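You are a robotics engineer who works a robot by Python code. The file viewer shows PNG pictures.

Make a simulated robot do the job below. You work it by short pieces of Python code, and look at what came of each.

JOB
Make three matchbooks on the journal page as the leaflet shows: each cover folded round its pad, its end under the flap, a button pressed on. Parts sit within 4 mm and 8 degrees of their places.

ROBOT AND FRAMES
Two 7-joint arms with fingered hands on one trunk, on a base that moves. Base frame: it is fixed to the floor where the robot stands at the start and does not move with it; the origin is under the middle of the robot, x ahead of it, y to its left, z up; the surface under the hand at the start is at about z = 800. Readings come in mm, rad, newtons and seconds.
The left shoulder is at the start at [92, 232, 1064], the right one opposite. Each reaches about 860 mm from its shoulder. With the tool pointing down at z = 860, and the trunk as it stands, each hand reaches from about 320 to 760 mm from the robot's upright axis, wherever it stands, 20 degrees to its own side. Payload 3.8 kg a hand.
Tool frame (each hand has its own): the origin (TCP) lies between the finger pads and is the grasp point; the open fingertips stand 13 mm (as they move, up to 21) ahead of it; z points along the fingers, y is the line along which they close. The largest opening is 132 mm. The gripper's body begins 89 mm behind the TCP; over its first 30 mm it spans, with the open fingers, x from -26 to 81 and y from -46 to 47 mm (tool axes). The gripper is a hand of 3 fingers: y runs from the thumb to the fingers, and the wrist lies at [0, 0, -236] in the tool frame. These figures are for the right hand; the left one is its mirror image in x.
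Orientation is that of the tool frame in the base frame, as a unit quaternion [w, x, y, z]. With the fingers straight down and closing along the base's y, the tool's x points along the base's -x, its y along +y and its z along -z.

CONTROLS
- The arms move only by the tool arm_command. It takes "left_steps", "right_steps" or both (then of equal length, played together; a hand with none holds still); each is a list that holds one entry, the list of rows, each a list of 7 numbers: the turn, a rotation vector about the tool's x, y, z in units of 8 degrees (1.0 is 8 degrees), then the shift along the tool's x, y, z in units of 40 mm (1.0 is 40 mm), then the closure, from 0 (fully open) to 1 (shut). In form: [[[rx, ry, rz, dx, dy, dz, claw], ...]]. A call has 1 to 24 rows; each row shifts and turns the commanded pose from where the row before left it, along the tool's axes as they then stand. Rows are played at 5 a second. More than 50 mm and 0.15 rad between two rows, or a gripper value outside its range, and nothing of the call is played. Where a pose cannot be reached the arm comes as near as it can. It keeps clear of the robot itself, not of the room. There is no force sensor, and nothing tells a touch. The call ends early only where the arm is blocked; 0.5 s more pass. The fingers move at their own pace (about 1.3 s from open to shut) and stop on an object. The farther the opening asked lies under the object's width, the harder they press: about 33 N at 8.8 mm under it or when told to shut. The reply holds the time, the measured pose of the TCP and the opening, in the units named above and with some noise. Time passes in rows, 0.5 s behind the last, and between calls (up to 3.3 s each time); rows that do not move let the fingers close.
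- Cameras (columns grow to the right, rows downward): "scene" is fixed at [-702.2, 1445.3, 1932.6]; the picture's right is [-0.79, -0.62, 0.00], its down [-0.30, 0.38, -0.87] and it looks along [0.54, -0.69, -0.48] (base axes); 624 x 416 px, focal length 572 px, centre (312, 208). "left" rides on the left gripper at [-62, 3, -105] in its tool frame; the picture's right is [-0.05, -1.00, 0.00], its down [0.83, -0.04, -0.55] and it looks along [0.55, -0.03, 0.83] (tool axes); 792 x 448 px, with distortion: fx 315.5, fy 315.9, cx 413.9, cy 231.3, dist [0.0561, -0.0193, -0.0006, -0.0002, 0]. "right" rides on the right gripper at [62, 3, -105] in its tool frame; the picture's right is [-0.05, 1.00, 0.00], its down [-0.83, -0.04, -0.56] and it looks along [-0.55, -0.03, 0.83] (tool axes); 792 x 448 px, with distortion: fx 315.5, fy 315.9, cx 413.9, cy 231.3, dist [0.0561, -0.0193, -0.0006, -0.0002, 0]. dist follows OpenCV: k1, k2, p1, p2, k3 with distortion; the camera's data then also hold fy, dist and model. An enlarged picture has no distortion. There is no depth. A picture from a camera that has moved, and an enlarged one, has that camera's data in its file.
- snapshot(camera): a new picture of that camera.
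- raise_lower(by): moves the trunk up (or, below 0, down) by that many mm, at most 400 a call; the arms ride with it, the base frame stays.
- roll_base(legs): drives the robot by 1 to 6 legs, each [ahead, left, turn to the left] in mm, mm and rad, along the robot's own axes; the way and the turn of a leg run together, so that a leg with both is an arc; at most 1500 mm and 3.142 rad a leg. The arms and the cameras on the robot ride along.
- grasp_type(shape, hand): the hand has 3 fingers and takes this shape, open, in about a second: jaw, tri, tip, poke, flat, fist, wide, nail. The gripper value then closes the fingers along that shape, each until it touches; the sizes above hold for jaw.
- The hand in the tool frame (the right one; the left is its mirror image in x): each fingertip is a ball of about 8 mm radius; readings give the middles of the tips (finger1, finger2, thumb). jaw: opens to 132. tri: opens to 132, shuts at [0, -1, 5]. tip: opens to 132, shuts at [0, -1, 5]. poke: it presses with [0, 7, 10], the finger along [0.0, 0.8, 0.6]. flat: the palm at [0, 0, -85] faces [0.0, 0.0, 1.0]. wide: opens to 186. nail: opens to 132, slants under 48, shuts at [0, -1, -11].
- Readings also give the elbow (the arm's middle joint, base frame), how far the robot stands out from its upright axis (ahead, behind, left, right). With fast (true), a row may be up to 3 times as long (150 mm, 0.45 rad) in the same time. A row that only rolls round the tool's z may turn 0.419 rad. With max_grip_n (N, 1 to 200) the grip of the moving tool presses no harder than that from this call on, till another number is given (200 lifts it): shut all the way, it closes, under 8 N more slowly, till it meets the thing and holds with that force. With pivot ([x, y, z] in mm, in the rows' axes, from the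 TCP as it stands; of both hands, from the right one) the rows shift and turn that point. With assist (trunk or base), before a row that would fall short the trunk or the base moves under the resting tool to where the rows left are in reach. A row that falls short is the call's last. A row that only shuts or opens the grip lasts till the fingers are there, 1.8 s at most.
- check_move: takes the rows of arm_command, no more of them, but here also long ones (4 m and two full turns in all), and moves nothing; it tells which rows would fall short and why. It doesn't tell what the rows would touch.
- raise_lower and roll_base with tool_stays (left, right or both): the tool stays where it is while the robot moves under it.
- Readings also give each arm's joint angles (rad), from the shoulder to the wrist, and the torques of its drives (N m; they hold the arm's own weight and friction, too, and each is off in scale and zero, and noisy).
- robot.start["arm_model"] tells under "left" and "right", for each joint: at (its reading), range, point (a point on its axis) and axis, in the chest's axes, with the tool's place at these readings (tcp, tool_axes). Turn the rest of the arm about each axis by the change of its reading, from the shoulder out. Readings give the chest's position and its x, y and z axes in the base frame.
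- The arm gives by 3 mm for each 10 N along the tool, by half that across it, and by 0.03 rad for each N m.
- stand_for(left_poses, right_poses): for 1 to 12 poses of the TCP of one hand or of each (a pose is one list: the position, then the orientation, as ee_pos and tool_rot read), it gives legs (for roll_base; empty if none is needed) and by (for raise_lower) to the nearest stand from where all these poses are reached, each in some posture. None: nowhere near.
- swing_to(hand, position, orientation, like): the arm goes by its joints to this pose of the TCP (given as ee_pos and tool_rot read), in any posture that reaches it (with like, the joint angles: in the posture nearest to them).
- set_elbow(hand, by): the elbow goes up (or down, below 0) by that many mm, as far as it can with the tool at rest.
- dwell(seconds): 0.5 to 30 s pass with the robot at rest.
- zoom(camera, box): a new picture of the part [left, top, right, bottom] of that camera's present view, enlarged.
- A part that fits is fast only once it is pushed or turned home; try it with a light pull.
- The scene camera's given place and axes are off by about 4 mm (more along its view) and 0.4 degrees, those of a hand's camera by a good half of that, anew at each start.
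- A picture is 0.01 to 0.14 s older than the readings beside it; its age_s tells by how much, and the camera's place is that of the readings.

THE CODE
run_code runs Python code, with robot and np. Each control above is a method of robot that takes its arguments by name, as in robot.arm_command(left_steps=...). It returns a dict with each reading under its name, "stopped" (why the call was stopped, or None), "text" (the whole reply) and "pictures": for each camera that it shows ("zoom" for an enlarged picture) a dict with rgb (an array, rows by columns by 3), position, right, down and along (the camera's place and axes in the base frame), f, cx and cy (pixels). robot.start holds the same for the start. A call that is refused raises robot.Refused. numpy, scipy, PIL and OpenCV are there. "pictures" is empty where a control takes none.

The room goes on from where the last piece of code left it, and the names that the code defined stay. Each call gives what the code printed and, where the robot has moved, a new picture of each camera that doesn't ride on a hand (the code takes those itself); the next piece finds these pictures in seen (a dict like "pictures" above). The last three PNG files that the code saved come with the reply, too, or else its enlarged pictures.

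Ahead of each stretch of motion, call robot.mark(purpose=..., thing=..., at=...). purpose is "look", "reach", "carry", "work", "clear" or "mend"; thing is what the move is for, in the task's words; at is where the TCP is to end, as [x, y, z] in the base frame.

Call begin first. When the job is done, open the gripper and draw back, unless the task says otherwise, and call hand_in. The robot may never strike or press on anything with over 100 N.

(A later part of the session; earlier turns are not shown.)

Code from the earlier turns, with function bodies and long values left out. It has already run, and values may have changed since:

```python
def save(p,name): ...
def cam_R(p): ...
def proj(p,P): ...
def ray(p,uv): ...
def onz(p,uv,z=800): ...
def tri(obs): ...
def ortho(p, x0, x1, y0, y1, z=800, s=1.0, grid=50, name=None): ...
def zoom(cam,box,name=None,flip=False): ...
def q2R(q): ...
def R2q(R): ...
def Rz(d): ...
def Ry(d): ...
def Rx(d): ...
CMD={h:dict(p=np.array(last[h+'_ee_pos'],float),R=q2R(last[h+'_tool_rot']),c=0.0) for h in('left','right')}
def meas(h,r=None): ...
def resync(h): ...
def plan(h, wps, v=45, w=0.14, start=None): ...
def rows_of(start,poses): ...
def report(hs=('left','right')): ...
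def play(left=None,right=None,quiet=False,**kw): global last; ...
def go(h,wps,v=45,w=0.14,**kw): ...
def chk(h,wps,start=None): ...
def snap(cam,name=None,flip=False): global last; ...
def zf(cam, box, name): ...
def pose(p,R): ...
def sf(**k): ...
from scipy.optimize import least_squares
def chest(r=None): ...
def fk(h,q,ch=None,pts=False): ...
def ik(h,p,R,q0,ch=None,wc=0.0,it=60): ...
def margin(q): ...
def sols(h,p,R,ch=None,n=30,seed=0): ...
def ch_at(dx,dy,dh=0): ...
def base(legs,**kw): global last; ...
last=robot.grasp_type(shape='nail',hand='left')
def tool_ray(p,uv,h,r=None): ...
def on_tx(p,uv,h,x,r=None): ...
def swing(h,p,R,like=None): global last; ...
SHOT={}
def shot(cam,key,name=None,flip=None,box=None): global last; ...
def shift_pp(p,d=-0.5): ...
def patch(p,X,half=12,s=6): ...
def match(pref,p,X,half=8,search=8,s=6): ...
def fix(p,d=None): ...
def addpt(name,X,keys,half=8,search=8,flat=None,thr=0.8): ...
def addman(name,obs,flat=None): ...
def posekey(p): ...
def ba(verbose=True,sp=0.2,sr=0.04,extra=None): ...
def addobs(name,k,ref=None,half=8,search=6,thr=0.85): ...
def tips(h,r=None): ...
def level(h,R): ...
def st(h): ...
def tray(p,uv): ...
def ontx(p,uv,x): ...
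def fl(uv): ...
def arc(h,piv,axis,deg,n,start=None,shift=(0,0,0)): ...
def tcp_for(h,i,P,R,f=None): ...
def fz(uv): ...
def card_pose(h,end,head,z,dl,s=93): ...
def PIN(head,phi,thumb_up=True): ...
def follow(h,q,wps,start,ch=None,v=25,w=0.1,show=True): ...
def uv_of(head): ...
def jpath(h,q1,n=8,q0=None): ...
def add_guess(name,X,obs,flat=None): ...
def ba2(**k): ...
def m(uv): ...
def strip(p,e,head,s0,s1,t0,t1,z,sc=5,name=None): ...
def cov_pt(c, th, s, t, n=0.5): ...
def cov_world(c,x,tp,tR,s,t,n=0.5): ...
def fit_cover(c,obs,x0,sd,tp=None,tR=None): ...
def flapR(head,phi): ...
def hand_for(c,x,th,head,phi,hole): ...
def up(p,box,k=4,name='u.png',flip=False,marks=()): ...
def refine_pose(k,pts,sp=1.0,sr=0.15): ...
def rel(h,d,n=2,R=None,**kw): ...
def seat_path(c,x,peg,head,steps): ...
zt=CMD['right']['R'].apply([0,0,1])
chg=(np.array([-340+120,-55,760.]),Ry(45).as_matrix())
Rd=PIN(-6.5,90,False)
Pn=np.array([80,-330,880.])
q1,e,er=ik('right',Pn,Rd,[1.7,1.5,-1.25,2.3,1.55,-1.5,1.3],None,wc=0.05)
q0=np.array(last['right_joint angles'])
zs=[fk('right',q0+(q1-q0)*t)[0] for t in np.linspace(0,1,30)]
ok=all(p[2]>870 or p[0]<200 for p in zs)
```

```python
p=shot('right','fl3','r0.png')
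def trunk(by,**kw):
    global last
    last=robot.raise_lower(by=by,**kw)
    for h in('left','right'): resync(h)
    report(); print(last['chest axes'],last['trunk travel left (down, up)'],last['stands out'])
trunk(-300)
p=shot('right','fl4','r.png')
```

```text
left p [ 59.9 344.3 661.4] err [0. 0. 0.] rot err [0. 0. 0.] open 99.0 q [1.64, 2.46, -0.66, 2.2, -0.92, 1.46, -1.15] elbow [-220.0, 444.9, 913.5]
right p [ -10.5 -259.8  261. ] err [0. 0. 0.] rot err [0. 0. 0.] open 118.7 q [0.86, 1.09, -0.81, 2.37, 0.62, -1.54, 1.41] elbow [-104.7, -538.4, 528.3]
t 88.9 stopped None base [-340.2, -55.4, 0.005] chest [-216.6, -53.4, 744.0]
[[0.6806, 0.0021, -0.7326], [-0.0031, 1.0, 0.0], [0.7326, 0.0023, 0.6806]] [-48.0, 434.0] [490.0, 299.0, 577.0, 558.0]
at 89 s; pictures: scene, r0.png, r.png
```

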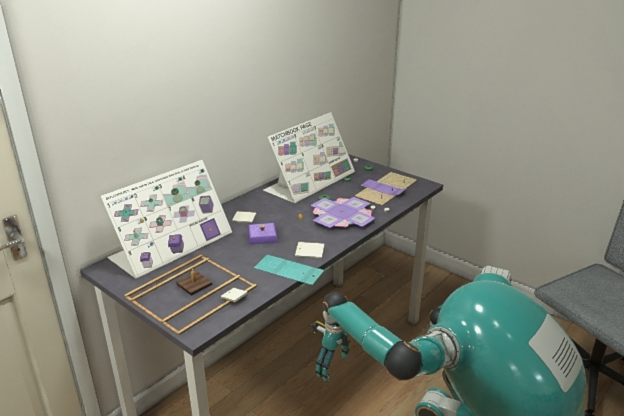

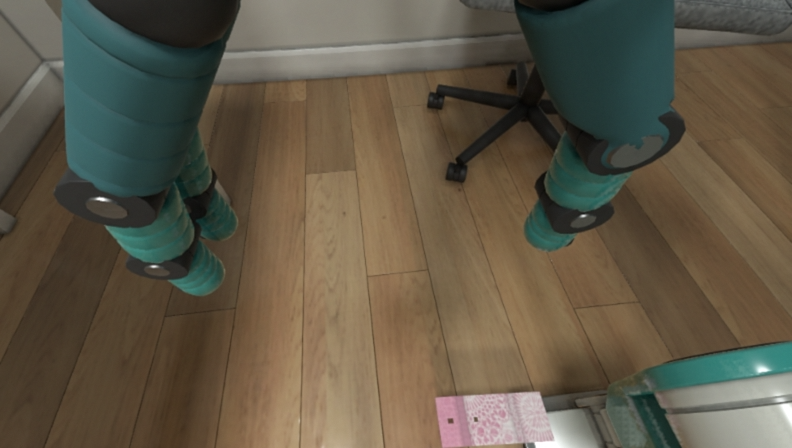

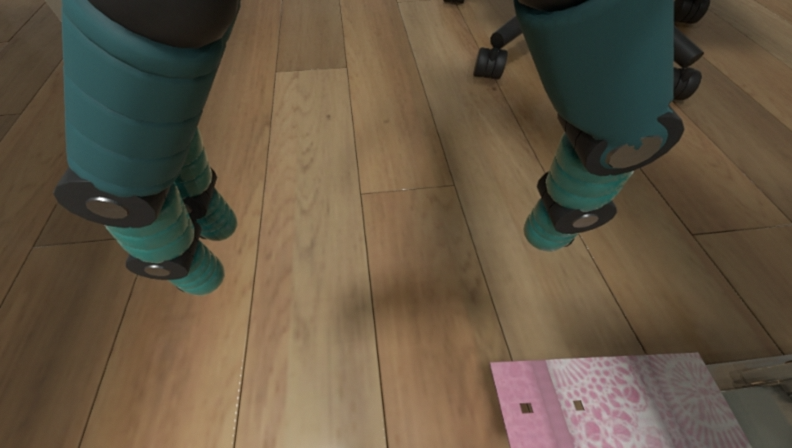

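```python
a=fix(SHOT['fl3']); b=fix(SHOT['fl4'])
for nm,ua,ub in[('c1',(436,397),(491,362)),('slot',(450.5,421),(527,408)),('hole',(475.5,419.5),(578.5,405.5)),('c2',(539,391),(699,353))]:
    print(nm,tri([(a,fl(ua)),(b,fl(ub))]),onz(b,fl(ub),96))
for P in([-50,-205,112],[-70,-200,110],[-30,-205,108],[-30,-205,60],[-50,-205,60],[-70,-205,60],[-100,-205,110],[-130,-200,110]):
    t=chk('right',[dict(p=P)]); print(P,t.replace('\n',' | ')[:330])
```

```text
c1 (array([ -90.7 , -225.35,   99.9 ]), [np.float64(1.324149070098254), np.float64(1.3241490700982241)]) [ -91.61 -227.03   96.  ]
slot (array([-103.71, -193.05,  101.31]), [np.float64(1.6229506537302254), np.float64(1.6229506537302043)]) [-105.82 -194.62   96.  ]
hole (array([-141.59, -189.06,   97.97]), [np.float64(1.6678958657936167), np.float64(1.667895865793573)]) [-142.69 -190.68   96.  ]
c2 (array([-251.94, -208.45,   95.38]), [np.float64(0.9780170365221192), np.float64(0.9780170365221781)]) [-251.32 -209.4    96.  ]
[-50, -205, 112] every row is in reach | right fingertips at the last pose, as now bent (base frame): [[20.0, -201.0, 106.0], [17.0, -225.0, 106.0], [-117.0, -198.0, 107.0]]
[-70, -200, 110] every row is in reach | right fingertips at the last pose, as now bent (base frame): [[0.0, -196.0, 104.0], [-3.0, -220.0, 104.0], [-137.0, -193.0, 105.0]]
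[-30, -205, 108] every row is in reach | right fingertips at the last pose, as now bent (base frame): [[40.0, -201.0, 102.0], [37.0, -225.0, 102.0], [-97.0, -198.0, 103.0]]
[-30, -205, 60] right hand would fall short: row 1 (row 1: the arm would meet the robot's body; short by 47.0 mm and 0.0 rad; no clear posture reaches the last pose from here; it does with the base 0.0 mm ahead and 100.0 to the left; with assist the robot looks for a place from which the rows are in reach) | right fingertips at the last pose, a
[-50, -205, 60] right hand would fall short: row 1 (row 1: the arm would meet the robot's body; short by 52.0 mm and 0.0 rad; no clear posture reaches the last pose from here; it does with the base 0.0 mm ahead and 100.0 to the left; with assist the robot looks for a place from which the rows are in reach) | right fingertips at the last pose, a
[-70, -205, 60] right hand would fall short: row 1 (row 1: the arm would meet the robot's body; short by 53.0 mm and 0.0 rad; no clear posture reaches the last pose from here; it does with the base 0.0 mm ahead and 100.0 to the left; with assist the robot looks for a place from which the rows are in reach) | right fingertips at the last pose, a
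[-100, -205, 110] every row is in reach | right fingertips at the last pose, as now bent (base frame): [[-30.0, -201.0, 104.0], [-33.0, -225.0, 104.0], [-167.0, -197.0, 105.0]]
[-130, -200, 110] right hand would fall short: row 1 (row 1: the arm would meet the robot's body; short by 32.0 mm and 0.0 rad; the last pose is in reach with the trunk moved by 100.0 mm; with assist the robot looks for a place from which the rows are in reach) | right fingertips at the last pose, as now bent (base frame): [[-60.0, -196.0, 104.0]
at 89 s; pictures: scene
```

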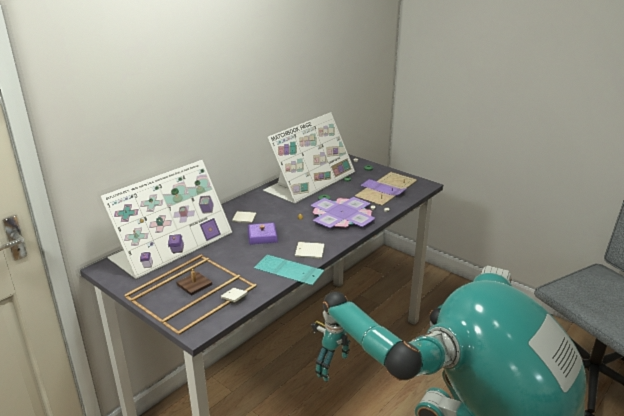

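```python
import re
ax=np.array([-340.2,-55.4,0])
fth=np.array(last['right_fingertips'][2])
def ok_thumb(P,R=Rd,via=None):
    T=np.array(P,float)-R.apply(fth)
    t=chk('right',[dict(p=T+(via if via is not None else np.array([60,0,0])),R=R),dict(p=T)])
    return 'every row' in t
for y in(-100,-150,-200,-230,-260,-300):
    lo,hi=-220,20
    for i in range(8):
        mid=(lo+hi)/2
        if ok_thumb([mid,y,80],via=np.array([20-mid,0,0])): hi=mid
        else: lo=mid
    print(y,round(hi,1),'rel',round(hi-ax[0],1),round(y-ax[1],1),'radius',round(np.hypot(hi-ax[0],y-ax[1]),1))
lo,hi=80,115
for i in range(7):
    mid=(lo+hi)/2
    if ok_thumb([-140,-192,mid],via=np.array([0,0,60])): hi=mid
    else: lo=mid
print('lowest thumb centre over base',hi)
```

```text
-100 -53.1 rel 287.1 -44.6 radius 290.5
-150 -66.2 rel 274.0 -94.6 radius 289.8
-200 -88.8 rel 251.4 -144.6 radius 290.1
-230 -107.5 rel 232.7 -174.6 radius 290.9
-260 -131.9 rel 208.3 -204.6 radius 292.0
-300 -182.5 rel 157.7 -244.6 radius 291.0
lowest thumb centre over base 102.96875
at 89 s; pictures: scene
```

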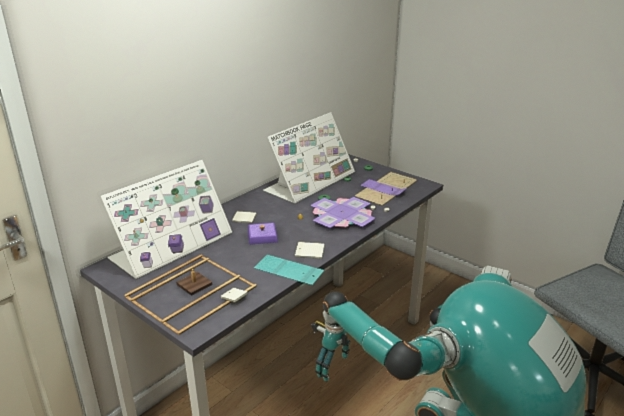

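```python
A=tcp_for('right',2,[-154,-190,103.1],Rd); print(A)
wp=[dict(p=A+[15,-15,60],n=3),dict(p=A+[0,0,10],n=3)]
t=chk('right',wp+[dict(p=A),dict(p=A+[32,-6,0])]); print(t)
if 'every row' in t:
    go('right',wp); st('right')
    p=shot('right','fl5','r.png')
    ortho(fix(p),-280,-40,-300,-100,z=96,s=4,grid=20,name='o1.png');
```

```text
[ -86.16 -197.93  107.  ]
every row is in reach
right fingertips at the last pose, as now bent (base frame): [[16.0, -200.0, 101.0], [13.0, -224.0, 101.0], [-121.0, -197.0, 102.0]]
right p [ -86.  -198.6  116.2] err [ 0.16 -0.67 -0.8 ] rot err [0. 0. 0.] open 118.7 q [0.75, 0.76, -1.07, 1.95, 0.22, -1.33, 1.43] elbow [-162.1, -470.1, 450.4]
t 90.6 stopped None base [-340.2, -55.4, 0.005] chest [-217.2, -54.2, 744.7]
cmd [ -86.16 -197.93  117.  ] err [ 0.16 -0.67 -0.8 ] tq [1.27, 2.13, 1.48, 3.23, -0.11, -0.01, 0.1] tips [[11.6, 68.1, 5.6], [-12.1, 68.4, 3.9], [0.2, -68.3, 3.9]] tipz [110.6 112.3 112.3] open 118.7
at 91 s; pictures: scene, r.png, o1.png
```

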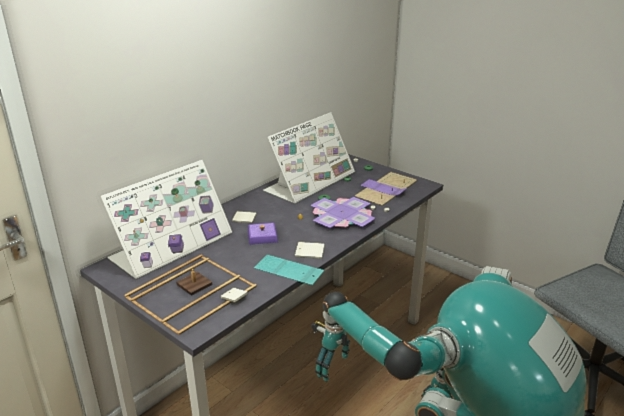

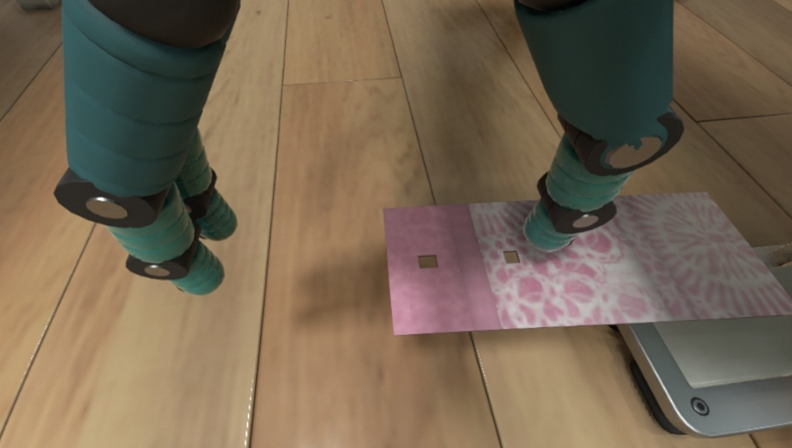

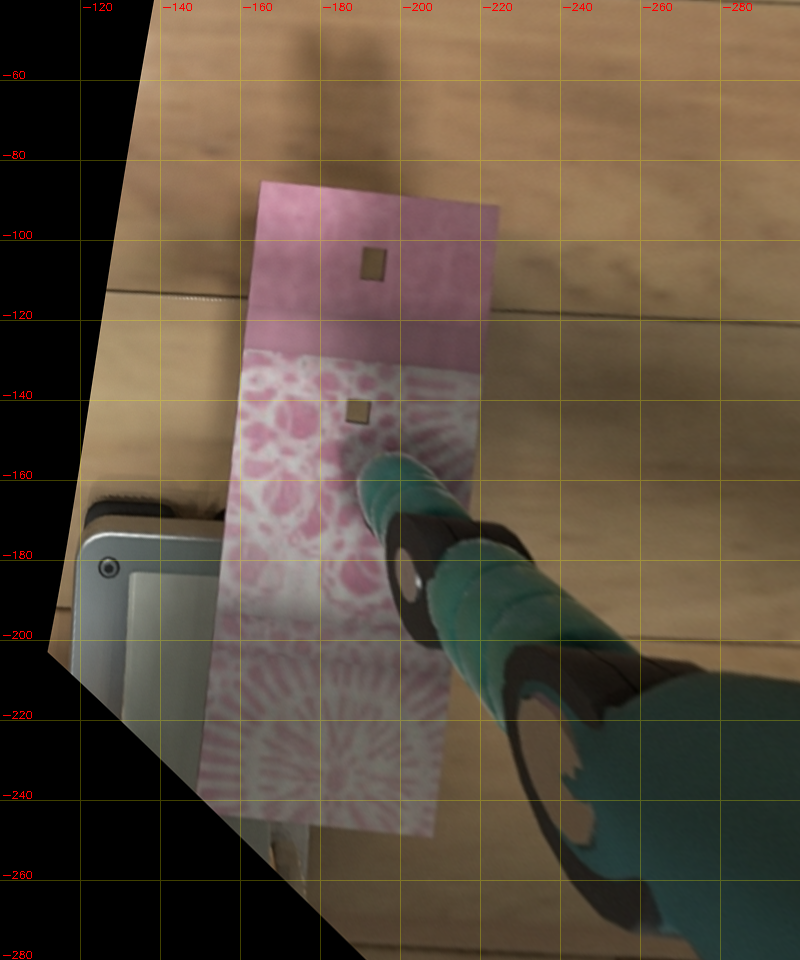

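```python
def fit_flat(obs,x0):
    # obs: (key,(s,t),uv); x = (ex,ey,ez,heading,pitch,roll)
    def W_(x,s,t): return x[:3]+(Rz(x[3])*Ry(x[4])*Rx(x[5])).apply([s,t,0])
    def f(x): return np.r_[np.concatenate([(proj(fix(SHOT[k]),W_(x,*stt))-np.array(uv))/0.5 for k,stt,uv in obs]),x[4:]/1.0]
    s=least_squares(f,np.array(x0,float)); print(s.x,'res',s.fun); return s.x
x=fit_flat([('fl5',(0,30.6),fl((383,209))),('fl5',(0,-30.6),fl((394,335))),('fl5',(163.8,30.6),fl((708,192))),('fl5',(56,0),fl((512,257))),('fl5',(18.2,0),fl((428,262)))],[-88,-195,93,174,0,0])
print(tri([(fix(SHOT['fl5']),fl((512,257))),(fix(SHOT['fl4']),fl((578.5,405.5)))]))
print(chk('right',[dict(p=A+[0,0,-4])]))
print(chk('right',[dict(p=A+[0,0,-1])]))
```

```text
[ -88.73 -196.02   93.29  174.09    0.16   -0.74] res [ 0.02  0.19 -0.29 -0.27 -0.11  0.1   0.63 -0.56 -0.21  0.61  0.16 -0.74]
(array([-144.76, -190.59,   92.5 ]), [np.float64(0.18689518984219353), np.float64(0.1868951898421835)])
right hand would fall short: row 1 (row 1: the arm would meet the robot's body; short by 5.0 mm and 0.0 rad; no clear posture reaches the last pose from here; it does with the base 0.0 mm ahead and 100.0 to the left; it does with the tool turned by [0.035, 0.262, 0.0] rad about the base axes; with assist the robot looks for a place from which the rows are in reach)
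right fingertips at the last pose, as now bent (base frame): [[-16.0, -194.0, 97.0], [-19.0, -218.0, 97.0], [-153.0, -190.0, 98.0]]
every row is in reach
right fingertips at the last pose, as now bent (base frame): [[-16.0, -194.0, 100.0], [-19.0, -218.0, 100.0], [-153.0, -190.0, 101.0]]
at 91 s; pictures: scene
```

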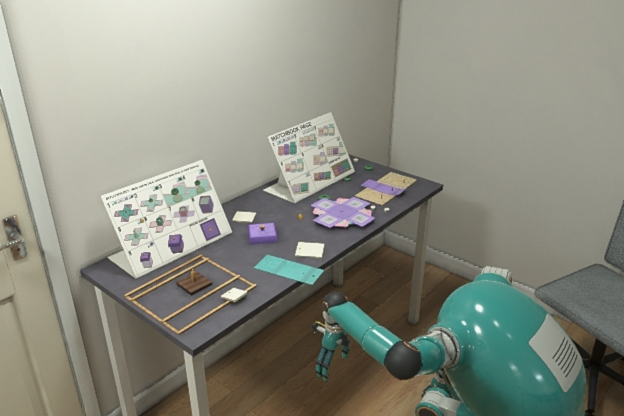

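```python
for dz in(-3,-2.5,-2,-1.5,-1):
    if 'every row' in chk('right',[dict(p=A+[0,0,dz]),dict(p=A+[32,-6,dz])]): break
print(dz)
go('right',[dict(p=A+[0,0,dz],n=3)]); st('right')
p=shot('right','fl6','z1.png',box=[792-640,448-300,792-420,448-176])
```

```text
-1.5
right p [ -85.2 -198.   107.8] err [ 0.96 -0.07  2.3 ] rot err [0. 0. 0.] open 118.7 q [0.76, 0.74, -1.07, 1.92, 0.22, -1.3, 1.43] elbow [-164.0, -465.7, 450.5]
t 91.4 stopped None base [-340.2, -55.4, 0.005] chest [-217.1, -54.2, 744.6]
cmd [ -86.16 -197.93  105.5 ] err [ 0.96 -0.07  2.3 ] tq [2.6, 2.2, 1.72, 3.05, 0.0, -0.01, -0.01] tips [[11.6, 68.1, 5.6], [-12.1, 68.4, 3.9], [0.2, -68.3, 3.9]] tipz [102.2 103.9 103.9] open 118.7
at 91 s; pictures: scene, z1.png
```

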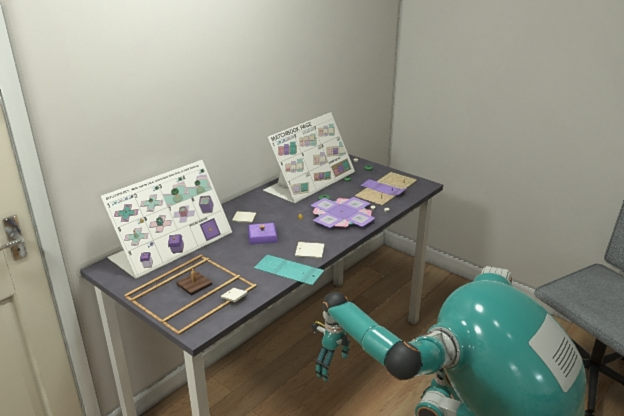

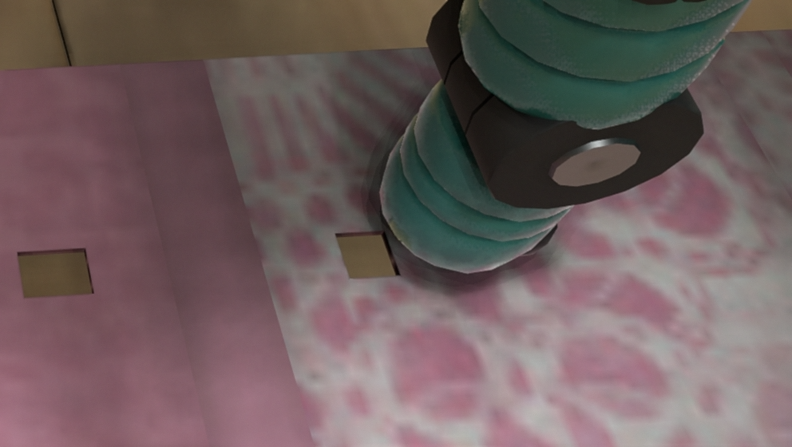

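```python
E=np.array([-88.7,-196,0]); ua=np.array([0.9947,-0.103,0]); ub=np.array([-0.103,-0.9947,0])
Ru=PIN(-28,145,False); f2=np.array([-12,22.5,5.2])
F=E-6*ua+23.5*ub; rad=(F-ax)/np.linalg.norm(F-ax); print(F,np.linalg.norm(F-ax),rad)
def atF(d,z): return F+d*rad+[0,0,z]-Ru.apply(f2)
wp=[dict(p=CMD['right']['p']+[15,-5,25],c=0.25),dict(p=atF(45,100),R=Ru,c=0.78),dict(p=atF(22,79),n=2)]
ps=plan('right',wp); t=robot.check_move(right_steps=[rows_of(CMD['right'],ps)])['text']; print(t)
if 'every row' in t:
    play(right=ps); st('right'); print(tips('right'))
    p=shot('right','fl7','r.png',flip=False)
    f2=np.array(last['right_fingertips'][1])
    print(chk('right',[dict(p=atF(0,79)),dict(p=atF(0,89)),dict(p=atF(28,89))]))
```

```text
[ -97.09 -218.76    0.  ] 292.8971844490699 [ 0.83 -0.56  0.  ]
every row is in reach
right fingertips at the last pose, as now bent (base frame): [[-44.0, -223.0, 44.0], [-55.0, -244.0, 44.0], [-118.0, -197.0, 156.0]]
right p [ -78.7 -214.8  101.2] err [2.13 1.57 0.79] rot err [ 0.28  0.   -0.2 ] open 27.6 q [0.98, 0.64, -0.79, 1.1, 1.48, -1.47, 0.79] elbow [-94.0, -423.9, 444.0]
t 94.1 stopped None base [-340.2, -55.4, 0.005] chest [-218.2, -53.8, 744.0]
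cmd [ -80.83 -216.37  100.41] err [2.13 1.57 0.79] tq [7.64, 4.4, 2.74, 1.84, 0.41, -0.48, 0.07] tips [[11.9, 21.3, 5.6], [-11.8, 23.3, 5.2], [0.7, -23.1, 3.8]] tipz [ 80.57  79.06 117.98] open 27.6
[[ -66.35 -207.82   80.57]
 [ -76.25 -229.39   79.06]
 [ -92.79 -206.53  117.98]]
every row is in reach
right fingertips at the last pose, as now bent (base frame): [[-63.0, -213.0, 92.0], [-74.0, -235.0, 92.0], [-90.0, -212.0, 130.0]]
at 94 s; pictures: scene, r.png
```

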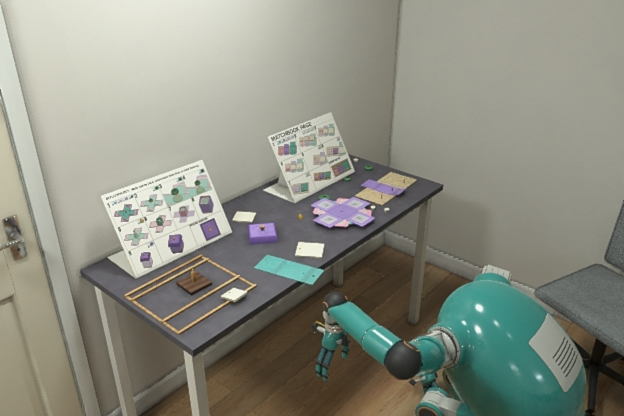

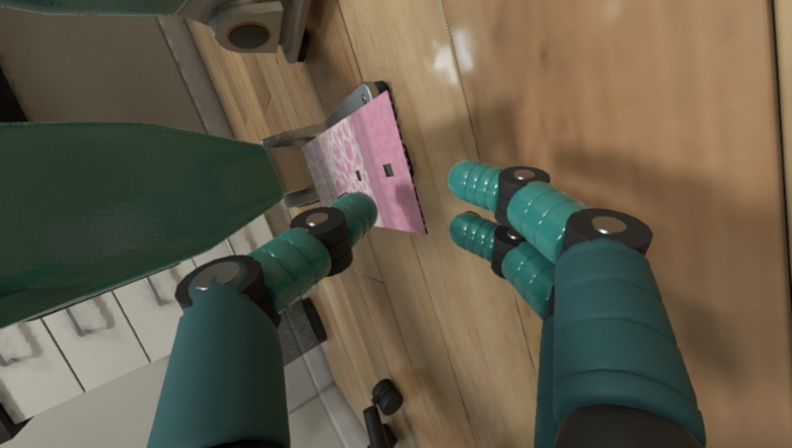

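```python
b=fix(SHOT['fl7']); print(tri([(b,(426,233)),(fix(SHOT['fl5']),fl((383,209)))]),tri([(b,(387,91)),(fix(SHOT['fl5']),fl((394,335)))]))
go('right',[dict(p=atF(-1,79),n=3),dict(p=atF(-1,88),n=2)],quiet=True); st('right'); print(tips('right'))
p=shot('right','fl8','z1.png',flip=False,box=[280,70,600,251])
```

```text
(array([ -92.1 , -227.6 ,   90.74]), [np.float64(0.24220729713854752), np.float64(0.24220729713852018)]) (array([ -85.7 , -166.13,   90.81]), [np.float64(0.18388455407302937), np.float64(0.18388455407305487)])
cmd [-100.42 -203.51  110.07] err [ 3.52 -0.49  2.53] tq [4.96, 3.27, 2.38, 2.17, 0.59, -0.65, 0.04] tips [[11.9, 21.3, 5.6], [-11.8, 23.3, 5.2], [0.7, -23.1, 3.8]] tipz [ 92.01  90.48 129.32] open 28.2
[[ -84.48 -197.03   92.01]
 [ -94.37 -218.61   90.48]
 [-111.05 -195.72  129.32]]
at 96 s; pictures: scene, z1.png
```

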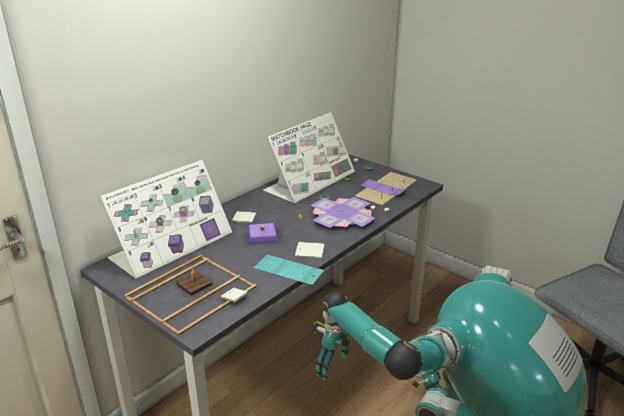

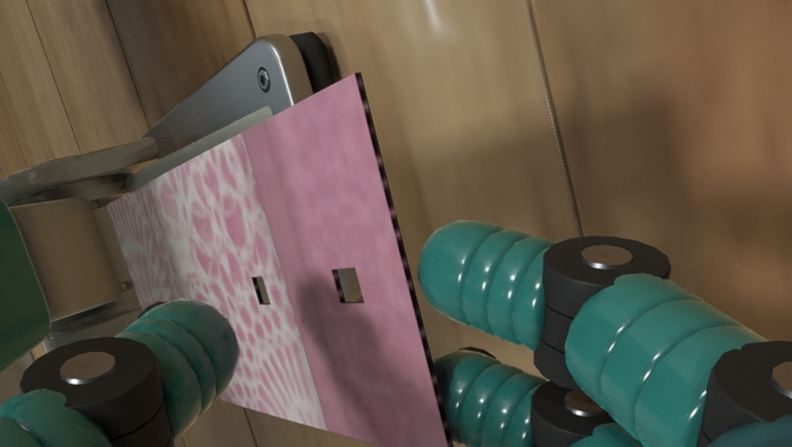

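```python
p=shot('right','fl8f',flip=False)
def fit_flat(obs,x0,sa=1.0):
    def W_(x,s,t): return x[:3]+(Rz(x[3])*Ry(x[4])*Rx(x[5])).apply([s,t,0])
    def f(x): return np.r_[np.concatenate([(proj(fix(SHOT[k]),W_(x,*stt))-np.array(uv))/0.7 for k,stt,uv in obs]),x[4:]/sa]
    s=least_squares(f,np.array(x0,float)); print(s.x,'res',s.fun); return s.x
x=fit_flat([('fl8',(0,-30.6),(355,73)),('fl8',(18.2,0),(348,285.5)),('fl8',(56,0),(261,290.5)),('fl8',(43.5,-30.6),(243,136)),('fl8',(43.5,30.6),(327,428)),('fl8',(163.8,-30.6),(107,202))],[-88,-195,97,174,2,0],5)
rel('right',28*rad+[0,0,-1],n=6)
p=shot('right','fl9','z1.png',flip=False,box=[280,70,600,251])
p=shot('right','fl9f','r.png',flip=False)
```

```text
[ -88.26 -195.24  101.59  174.08    3.35    0.34] res [-0.23  2.54 -0.31 -0.04  2.04 -1.92 -0.39 -4.36 -0.52  1.55 -0.49  2.22  0.67  0.07]
right asked [ 23.24 -15.62  -1.  ] got [ 22.  -15.8  -0.2] now [ -74.9 -219.8  112.4] q [0.88, 0.54, -0.48, 1.14, 1.23, -1.66, 0.77] tq [6.84, 3.57, 2.35, 2.07, 0.46, -0.61, 0.05]
at 98 s; pictures: scene, z1.png, r.png
```

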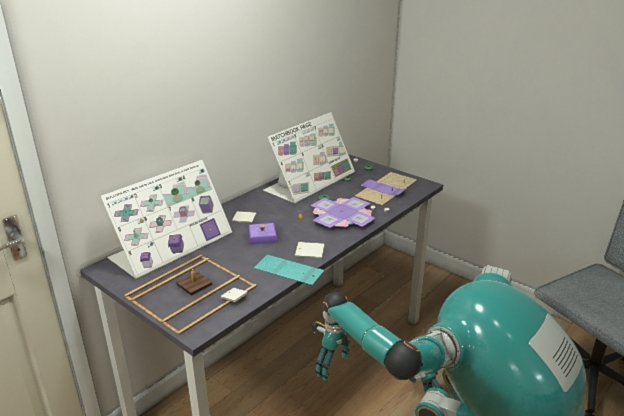

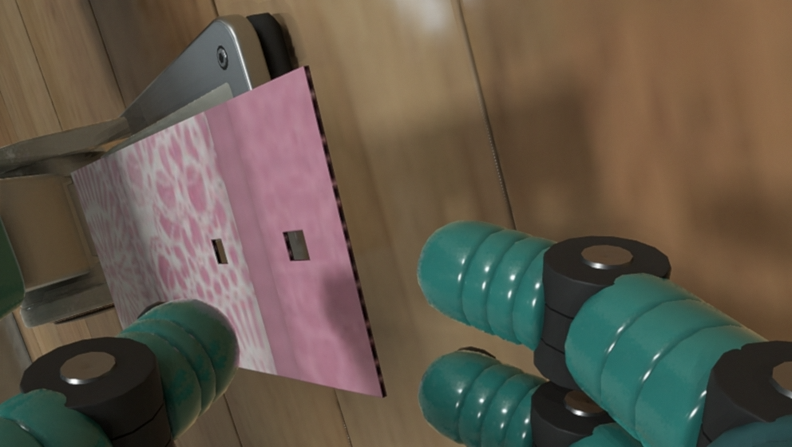

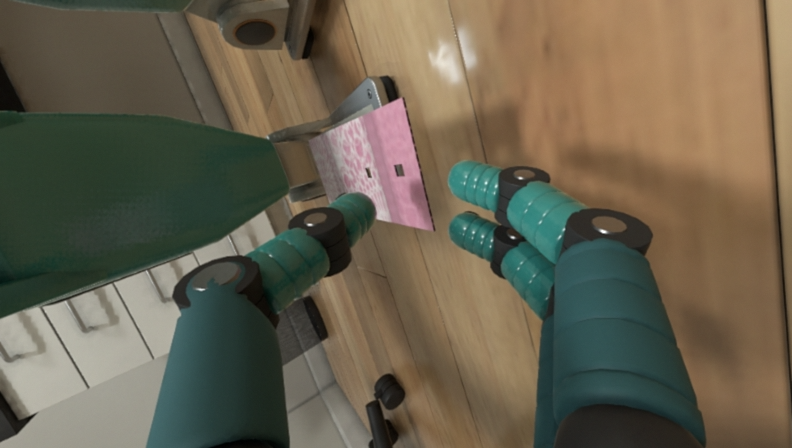

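```python
x=fit_flat([('fl9',(0,-30.6),(305,66)),('fl9',(0,30.6),(381,395)),('fl9',(18.2,0),(295.5,246)),('fl9',(56,0),(220,251.5)),('fl9',(43.5,-30.6),(205,112)),('fl9',(43.5,30.6),(275,374)),('fl9',(163.8,-30.6),(71,174))],[-88,-195,93,174,0,0],1)
for s_,t_ in[(0,30.6),(0,0),(0,-30.6),(8,23),(8,0)]:
    P=x[:3]+Rz(x[3]).apply([s_,t_,0]); print(s_,t_,P,np.linalg.norm((P-ax)[:2]))
```

```text
[ -89.56 -202.52   91.66  171.57    0.05    0.79] res [-1.03  0.54 -1.37  1.41  0.87 -1.68  0.52 -0.82  1.11 -0.21  1.24  0.06 -1.27  0.7   0.05  0.79]
0 30.6 [ -94.04 -232.79   91.66] 303.41252749827333
0 0 [ -89.56 -202.52   91.66] 290.63045483280865
0 -30.6 [ -85.07 -172.25   91.66] 280.61660804335855
8 23 [-100.84 -224.1    91.66] 292.83160702425323
8 0 [ -97.47 -201.35   91.66] 283.2276780620375
at 98 s; pictures: none, as the robot has not moved
```

```python
E=np.array([-89.6,-202.5,0]); ua=np.array([0.989,-0.146,0]); ub=np.array([-0.146,-0.989,0])
f2=np.array(last['right_fingertips'][1]); f1=np.array(last['right_fingertips'][0])
def poseF(s_,t_,z,head,roll=0):
    R=PIN(head,145,False)*Rz(roll); return dict(p=E-s_*ua+t_*ub+[0,0,z]-R.apply(f2),R=R)
w=poseF(13,25,107,-12,8); print('f1',w['p']+w['R'].apply(f1),'f2',w['p']+w['R'].apply(f2))
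wp=[dict(poseF(-14,32,78,-28,4),n=2),dict(poseF(9,24,78,-28,4),n=3),dict(poseF(10,24,92,-28,6),n=2),dict(poseF(11,24,106,-27,8),n=2)]
ps=plan('right',wp); t=robot.check_move(right_steps=[rows_of(CMD['right'],ps)])['text']; print(t)
if 'every row' in t:
    play(right=ps); print(tips('right'))
    p=shot('right','fl10','z1.png',flip=False,box=[280,70,640,273])
```

```text
f1 [-100.75 -202.19  105.69] f2 [-106.11 -225.33  107.  ]
every row is in reach
right fingertips at the last pose, as now bent (base frame): [[-91.0, -205.0, 106.0], [-103.0, -226.0, 109.0], [-116.0, -198.0, 145.0]]
right p [-102.4 -208.3  126.8] err [ 1.96 -0.62  0.26] rot err [ 0.02 -0.03  0.02] open 28.2 q [0.8, 0.55, -0.48, 1.31, 1.2, -1.68, 1.0] elbow [-151.2, -418.8, 426.3]
t 99.9 stopped None base [-340.2, -55.4, 0.005] chest [-218.1, -53.7, 743.9]
[[ -90.85 -204.27  104.96]
 [-102.   -225.24  106.26]
 [-115.05 -197.48  143.27]]
at 100 s; pictures: scene, z1.png
```

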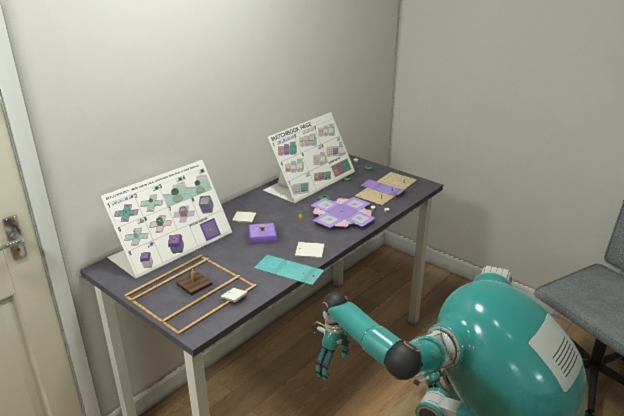

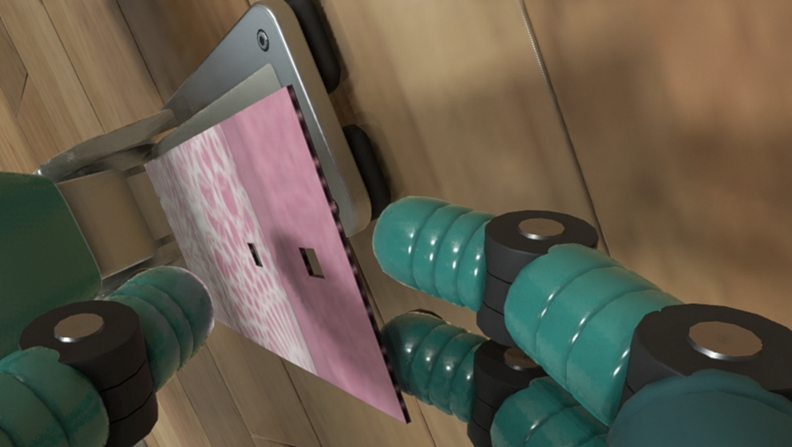

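```python
x=fit_flat([('fl10',(0,-30.6),(287,85)),('fl10',(0,30.6),(406,423)),('fl10',(18.2,0),(311.5,262)),('fl10',(56,0),(255,255)),('fl10',(43.5,-30.6),(218,123)),('fl10',(43.5,30.6),(316,376)),('fl10',(163.8,-30.6),(145,163))],[-90,-202,115,172,8,0],10)
Rc=Rz(x[3])*Ry(x[4])*Rx(x[5])
print('tips in card frame',Rc.inv().apply(tips('right')-x[:3]))
```

```text
[ -92.   -205.43  117.13  170.76    9.94    0.5 ] res [-1.35  0.67 -1.62  1.62 -0.13 -0.14  0.98 -2.01  2.77 -1.42  1.91 -0.7  -2.53  1.99  0.99  0.05]
tips in card frame [[  1.16  -1.44 -12.14]
 [  8.47  21.07  -9.74]
 [ 19.16  -3.88  29.93]]
at 100 s; pictures: none, as the robot has not moved
```

```python
E=np.array([x[0],x[1],0]); ua=-uv_of(170.8)[0]; ub=uv_of(170.8)[1]
err=meas('right')[0]-CMD['right']['p']
R=PIN(-9.2,150,False)*Rz(2)
w=dict(p=E-9.5*ua+22.5*ub+[0,0,107]-R.apply(f2)-err*[1,1,0],R=R,n=4)
t=chk('right',[w,dict(p=w['p']+[0,0,10])]); print(t)
if 'every row' in t:
    go('right',[w]); print(tips('right'))
    p=shot('right','fl11','z1.png',flip=False,box=[280,70,640,273])
```

```text
every row is in reach
right fingertips at the last pose, as now bent (base frame): [[-102.0, -203.0, 118.0], [-105.0, -227.0, 118.0], [-125.0, -210.0, 158.0]]
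right p [-109.9 -213.2  130.7] err [ 1.87 -1.24  1.29] rot err [ 0.08 -0.24  0.08] open 28.2 q [0.95, 0.49, -0.65, 1.15, 1.16, -1.82, 0.74] elbow [-102.9, -385.3, 422.7]
t 103.5 stopped None base [-340.2, -55.4, 0.005] chest [-218.2, -53.8, 743.9]
[[-102.12 -203.11  109.15]
 [-104.96 -226.71  108.29]
 [-124.37 -209.39  148.72]]
at 104 s; pictures: scene, z1.png
```

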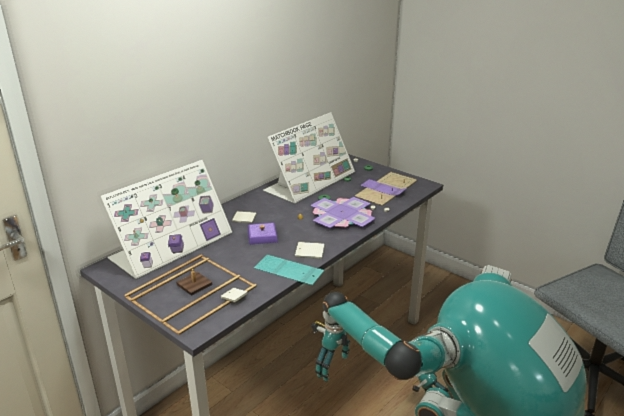

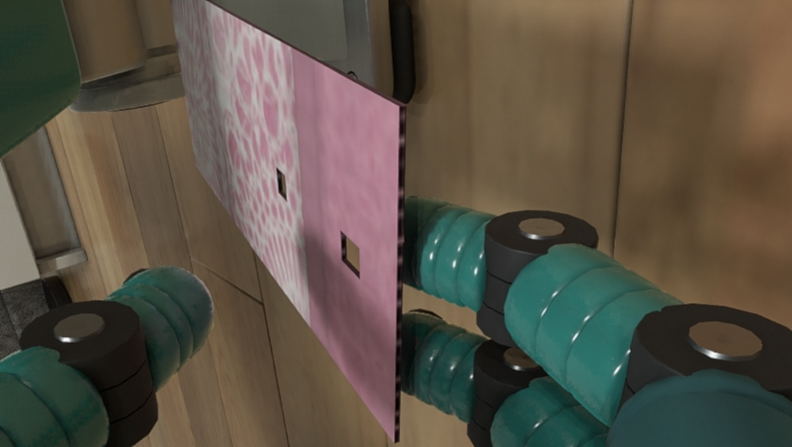

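```python
x=fit_flat([('fl11',(0,-30.6),(399,106)),('fl11',(0,30.6),(394,442)),('fl11',(18.2,0),(350,254.5)),('fl11',(56,0),(281.5,184.5)),('fl11',(43.5,-30.6),(293,50)),('fl11',(43.5,30.6),(311,331)),('fl11',(163.8,30.6),(197,168))],[-90,-202,115,172,8,0],10)
Rc=Rz(x[3])*Ry(x[4])*Rx(x[5]); tc=Rc.inv().apply(tips('right')-x[:3])
print('tips in card frame',tc)
```

```text
[ -91.47 -209.28  121.32  169.58   10.92    0.59] res [-0.71  0.15 -0.82  1.67  0.95 -0.02  2.94  1.68 -0.72 -0.78 -0.23 -3.76 -1.43  1.04  1.09  0.06]
tips in card frame [[ 13.68  -4.24  -9.71]
 [ 12.4   19.47 -11.08]
 [ 26.56   6.4   32.96]]
at 104 s; pictures: none, as the robot has not moved
```

```python
go('right',[dict(p=CMD['right']['p']+4*ua+[0,0,2],c=0.97,n=3),dict(c=1.0,cnow=True)],quiet=True,max_grip_n=13); st('right')
p=shot('right','fl12','z1.png',flip=False,box=[280,70,640,273])
p=shot('right','fl12f','r.png',flip=False)
```

```text
cmd [-107.82 -212.59  131.41] err [ 2.32 -0.91  0.49] tq [7.62, 2.45, 2.29, 2.0, 0.49, -0.67, 0.02] tips [[12.2, 5.9, 5.5], [-12.1, 6.3, 5.1], [-0.4, -7.0, 3.0]] tipz [123.66 124.27 136.45] open 0.1
at 106 s; pictures: scene, z1.png, r.png
```

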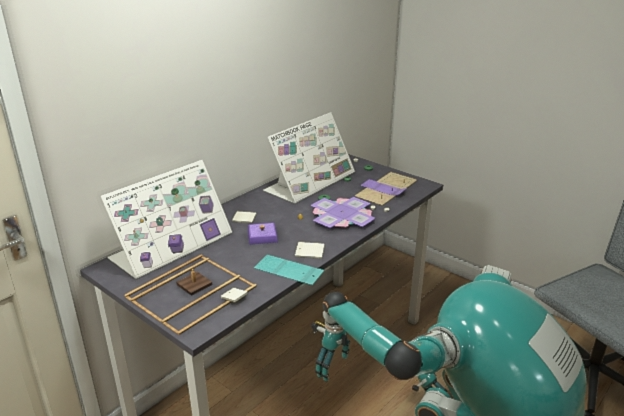

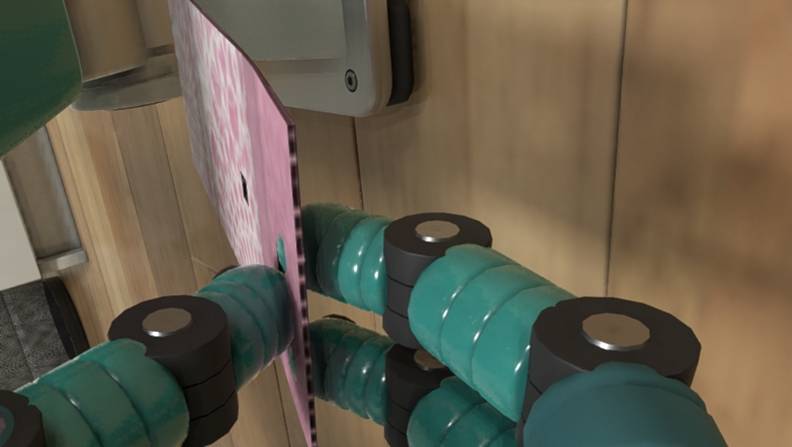

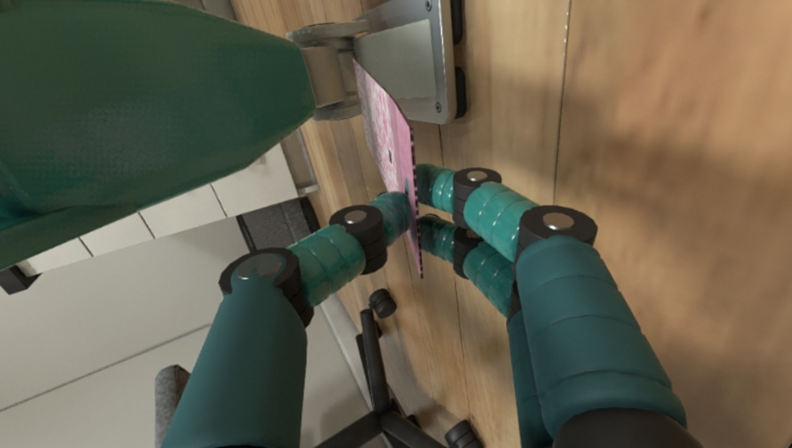

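```python
robot.mark(purpose='mend',thing='bring the pink cover back up to the table',at=[335,-478,895])
wp=[dict(p=[-92,-220,175],R=PIN(-9,148,False),n=2),dict(p=[-55,-240,240],R=PIN(-8,140,False)),dict(p=[0,-260,300],R=PIN(-6,110,False)),dict(p=[50,-270,310],R=PIN(-4,90,False))]
ps=plan('right',wp,v=35); t=robot.check_move(right_steps=[rows_of(CMD['right'],ps)])['text']; print(t)
if 'every row' in t:
    play(right=ps); st('right')
    p=shot('right','fl13','r.png',flip=False)
```

```text
every row is in reach
right fingertips at the last pose, as now bent (base frame): [[58.0, -260.0, 306.0], [57.0, -284.0, 306.0], [44.0, -271.0, 308.0]]
right p [  51.3 -271.8  311.4] err [ 1.3 -1.8  1.4] rot err [ 0.08  0.08 -0.05] open 0.1 q [1.01, 1.18, -0.69, 2.35, 0.89, -1.59, 1.31] elbow [-64.6, -548.3, 558.1]
t 108.7 stopped None base [-340.2, -55.4, 0.005] chest [-217.7, -54.2, 744.2]
cmd [  50. -270.  310.] err [ 1.3 -1.8  1.4] tq [7.46, 6.29, 5.14, 2.24, -0.09, -0.09, 0.01] tips [[12.2, 5.9, 5.5], [-12.1, 6.3, 5.1], [-0.4, -7.0, 3.0]] tipz [305.91 306.27 308.41] open 0.1
at 109 s; pictures: scene, r.png
```

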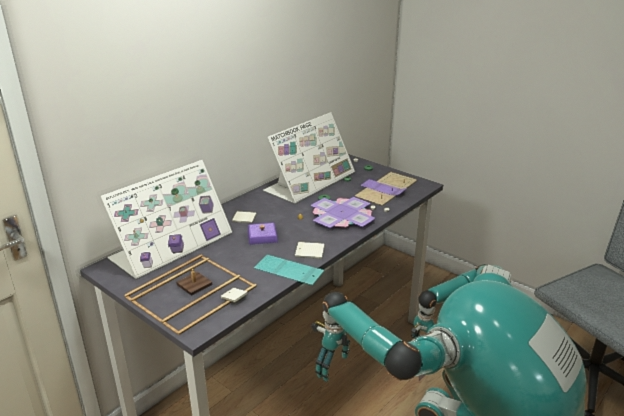

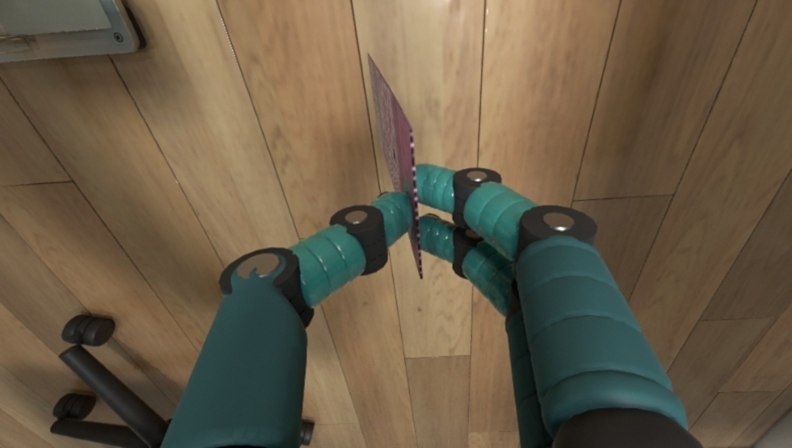

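```python
trunk(303)
robot.mark(purpose='carry',thing='pink cover to the left peg',at=[367,-478,845])
wp=[dict(p=[70,-300,740],R=PIN(-3,60,False)),dict(p=[110,-360,870],R=PIN(-1,25,False)),dict(p=[220,-430,905],R=PIN(0,10,False)),dict(p=[340,-478,895],R=PIN(0.8,10,False))]
ps=plan('right',wp,v=42); t=robot.check_move(right_steps=[rows_of(CMD['right'],ps)])['text']; print(len(ps),t)
if 'every row' in t:
    play(right=ps); st('right')
    p=shot('right','pk_a','r.png',flip=False)
    shot('right','pk_az','z1.png',flip=False,box=[200,20,500,190])
    q=shot('scene','pk_as','z2.png',box=[345,155,435,215])
```

```text
left p [ 60.6 346.4 963.6] err [0. 0. 0.] rot err [0. 0. 0.] open 99.0 q [1.12, 1.98, -0.35, 1.99, -1.13, 1.66, -1.01] elbow [-205.1, 484.1, 1158.7]
right p [  51.1 -273.2  613.5] err [0. 0. 0.] rot err [0. 0. 0.] open 0.1 q [0.8, 0.92, -0.62, 2.08, 0.88, -1.67, 1.07] elbow [-130.0, -509.8, 837.4]
t 113.0 stopped None base [-340.2, -55.4, 0.005] chest [-293.9, -52.7, 1050.3]
[[0.875, 0.0027, -0.4841], [-0.0031, 1.0, 0.0], [0.4841, 0.0015, 0.875]] [-351.0, 131.0] [489.0, 280.0, 612.0, 533.0]
17 right hand would fall short: row 4, 5, 6, 7, 8, 9 (row 4: joint 4 at its end (1 is at the shoulder); short by 18.0 mm and 0.07 rad; another posture of the arm reaches the last pose; with assist the robot looks for a place from which the rows are in reach)
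right fingertips at the last pose, as now bent (base frame): [[345.0, -465.0, 901.0], [346.0, -489.0, 901.0], [341.0, -477.0, 888.0]]
at 113 s; pictures: scene
```

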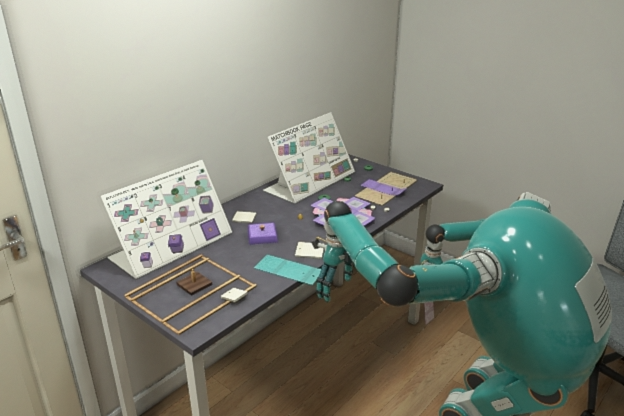

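```python
wp=[dict(p=[130,-340,740],R=PIN(-3,78,False)),dict(p=[170,-430,935],R=PIN(-1,50,False)),dict(p=[250,-465,950],R=PIN(0,22,False)),dict(p=[342,-478,900],R=PIN(0.8,8,False))]
ps=plan('right',wp,v=45); t=robot.check_move(right_steps=[rows_of(CMD['right'],ps)])['text']; print(len(ps),t)
tipsx=np.array([q['p']+q['R'].apply([8,-35,150]) for q in ps]); tips2=np.array([q['p']+q['R'].apply([8,0,150]) for q in ps])
bad=[(a.round(0)) for a in np.r_[tipsx,tips2] if a[0]>255 and a[2]<835]; print(bad)
if 'every row' in t and not bad:
    play(right=ps); st('right')
    p=shot('right','pk_a','r.png',flip=False)
    shot('right','pk_az','z1.png',flip=False,box=[200,20,500,190])
    q=shot('scene','pk_as','z2.png',box=[345,155,435,215])
```

```text
16 every row is in reach
right fingertips at the last pose, as now bent (base frame): [[347.0, -465.0, 906.0], [347.0, -489.0, 906.0], [343.0, -477.0, 893.0]]
[array([ 276., -432.,  811.]), array([ 311., -440.,  826.]), array([ 267., -424.,  820.])]
at 113 s; pictures: scene
```

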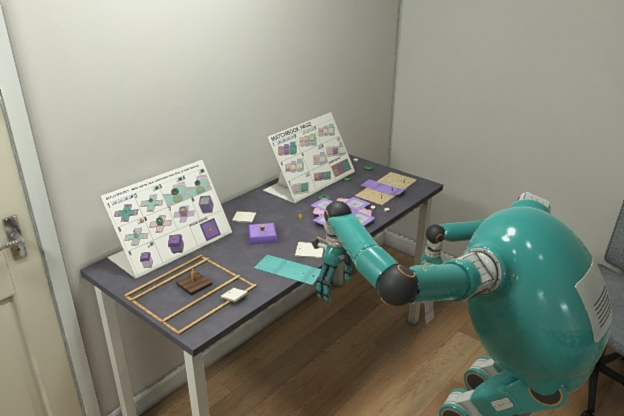

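```python
wp=[dict(p=[125,-345,750],R=PIN(-3,78,False)),dict(p=[160,-440,960],R=PIN(-1,50,False)),dict(p=[250,-468,965],R=PIN(0,22,False)),dict(p=[342,-478,900],R=PIN(0.8,8,False))]
ps=plan('right',wp,v=45); t=robot.check_move(right_steps=[rows_of(CMD['right'],ps)])['text']; print(len(ps),t)
tipsx=np.array([q['p']+q['R'].apply([8,-35,150]) for q in ps]); tips2=np.array([q['p']+q['R'].apply([8,0,150]) for q in ps])
bad=[(a.round(0)) for a in np.r_[tipsx,tips2] if a[0]>258 and a[2]<828]; print(bad)
if 'every row' in t and not bad:
    play(right=ps); st('right')
    p=shot('right','pk_a','r.png',flip=False)
    shot('right','pk_az','z1.png',flip=False,box=[200,20,500,190])
    q=shot('scene','pk_as','z2.png',box=[345,155,435,215])
```

```text
17 every row is in reach
right fingertips at the last pose, as now bent (base frame): [[347.0, -465.0, 906.0], [347.0, -489.0, 906.0], [343.0, -477.0, 894.0]]
[]
right p [ 341.2 -474.9  901.8] err [-0.8  3.1  1.8] rot err [-0.17 -0.32  0.02] open 0.1 q [0.63, 0.88, 0.18, 1.83, 0.44, -0.59, 0.41] elbow [-168.1, -526.8, 831.4]
t 116.8 stopped None base [-340.2, -55.4, 0.005] chest [-294.1, -54.5, 1048.2]
cmd [ 342. -478.  900.] err [-0.8  3.1  1.8] tq [10.31, 8.83, 6.65, 2.58, -0.28, 0.8, 0.12] tips [[12.2, 5.9, 5.5], [-12.1, 6.3, 5.1], [-0.4, -7.0, 3.0]] tipz [906.87 907.4  894.46] open 0.1
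at 117 s; pictures: scene, r.png, z1.png, z2.png
```

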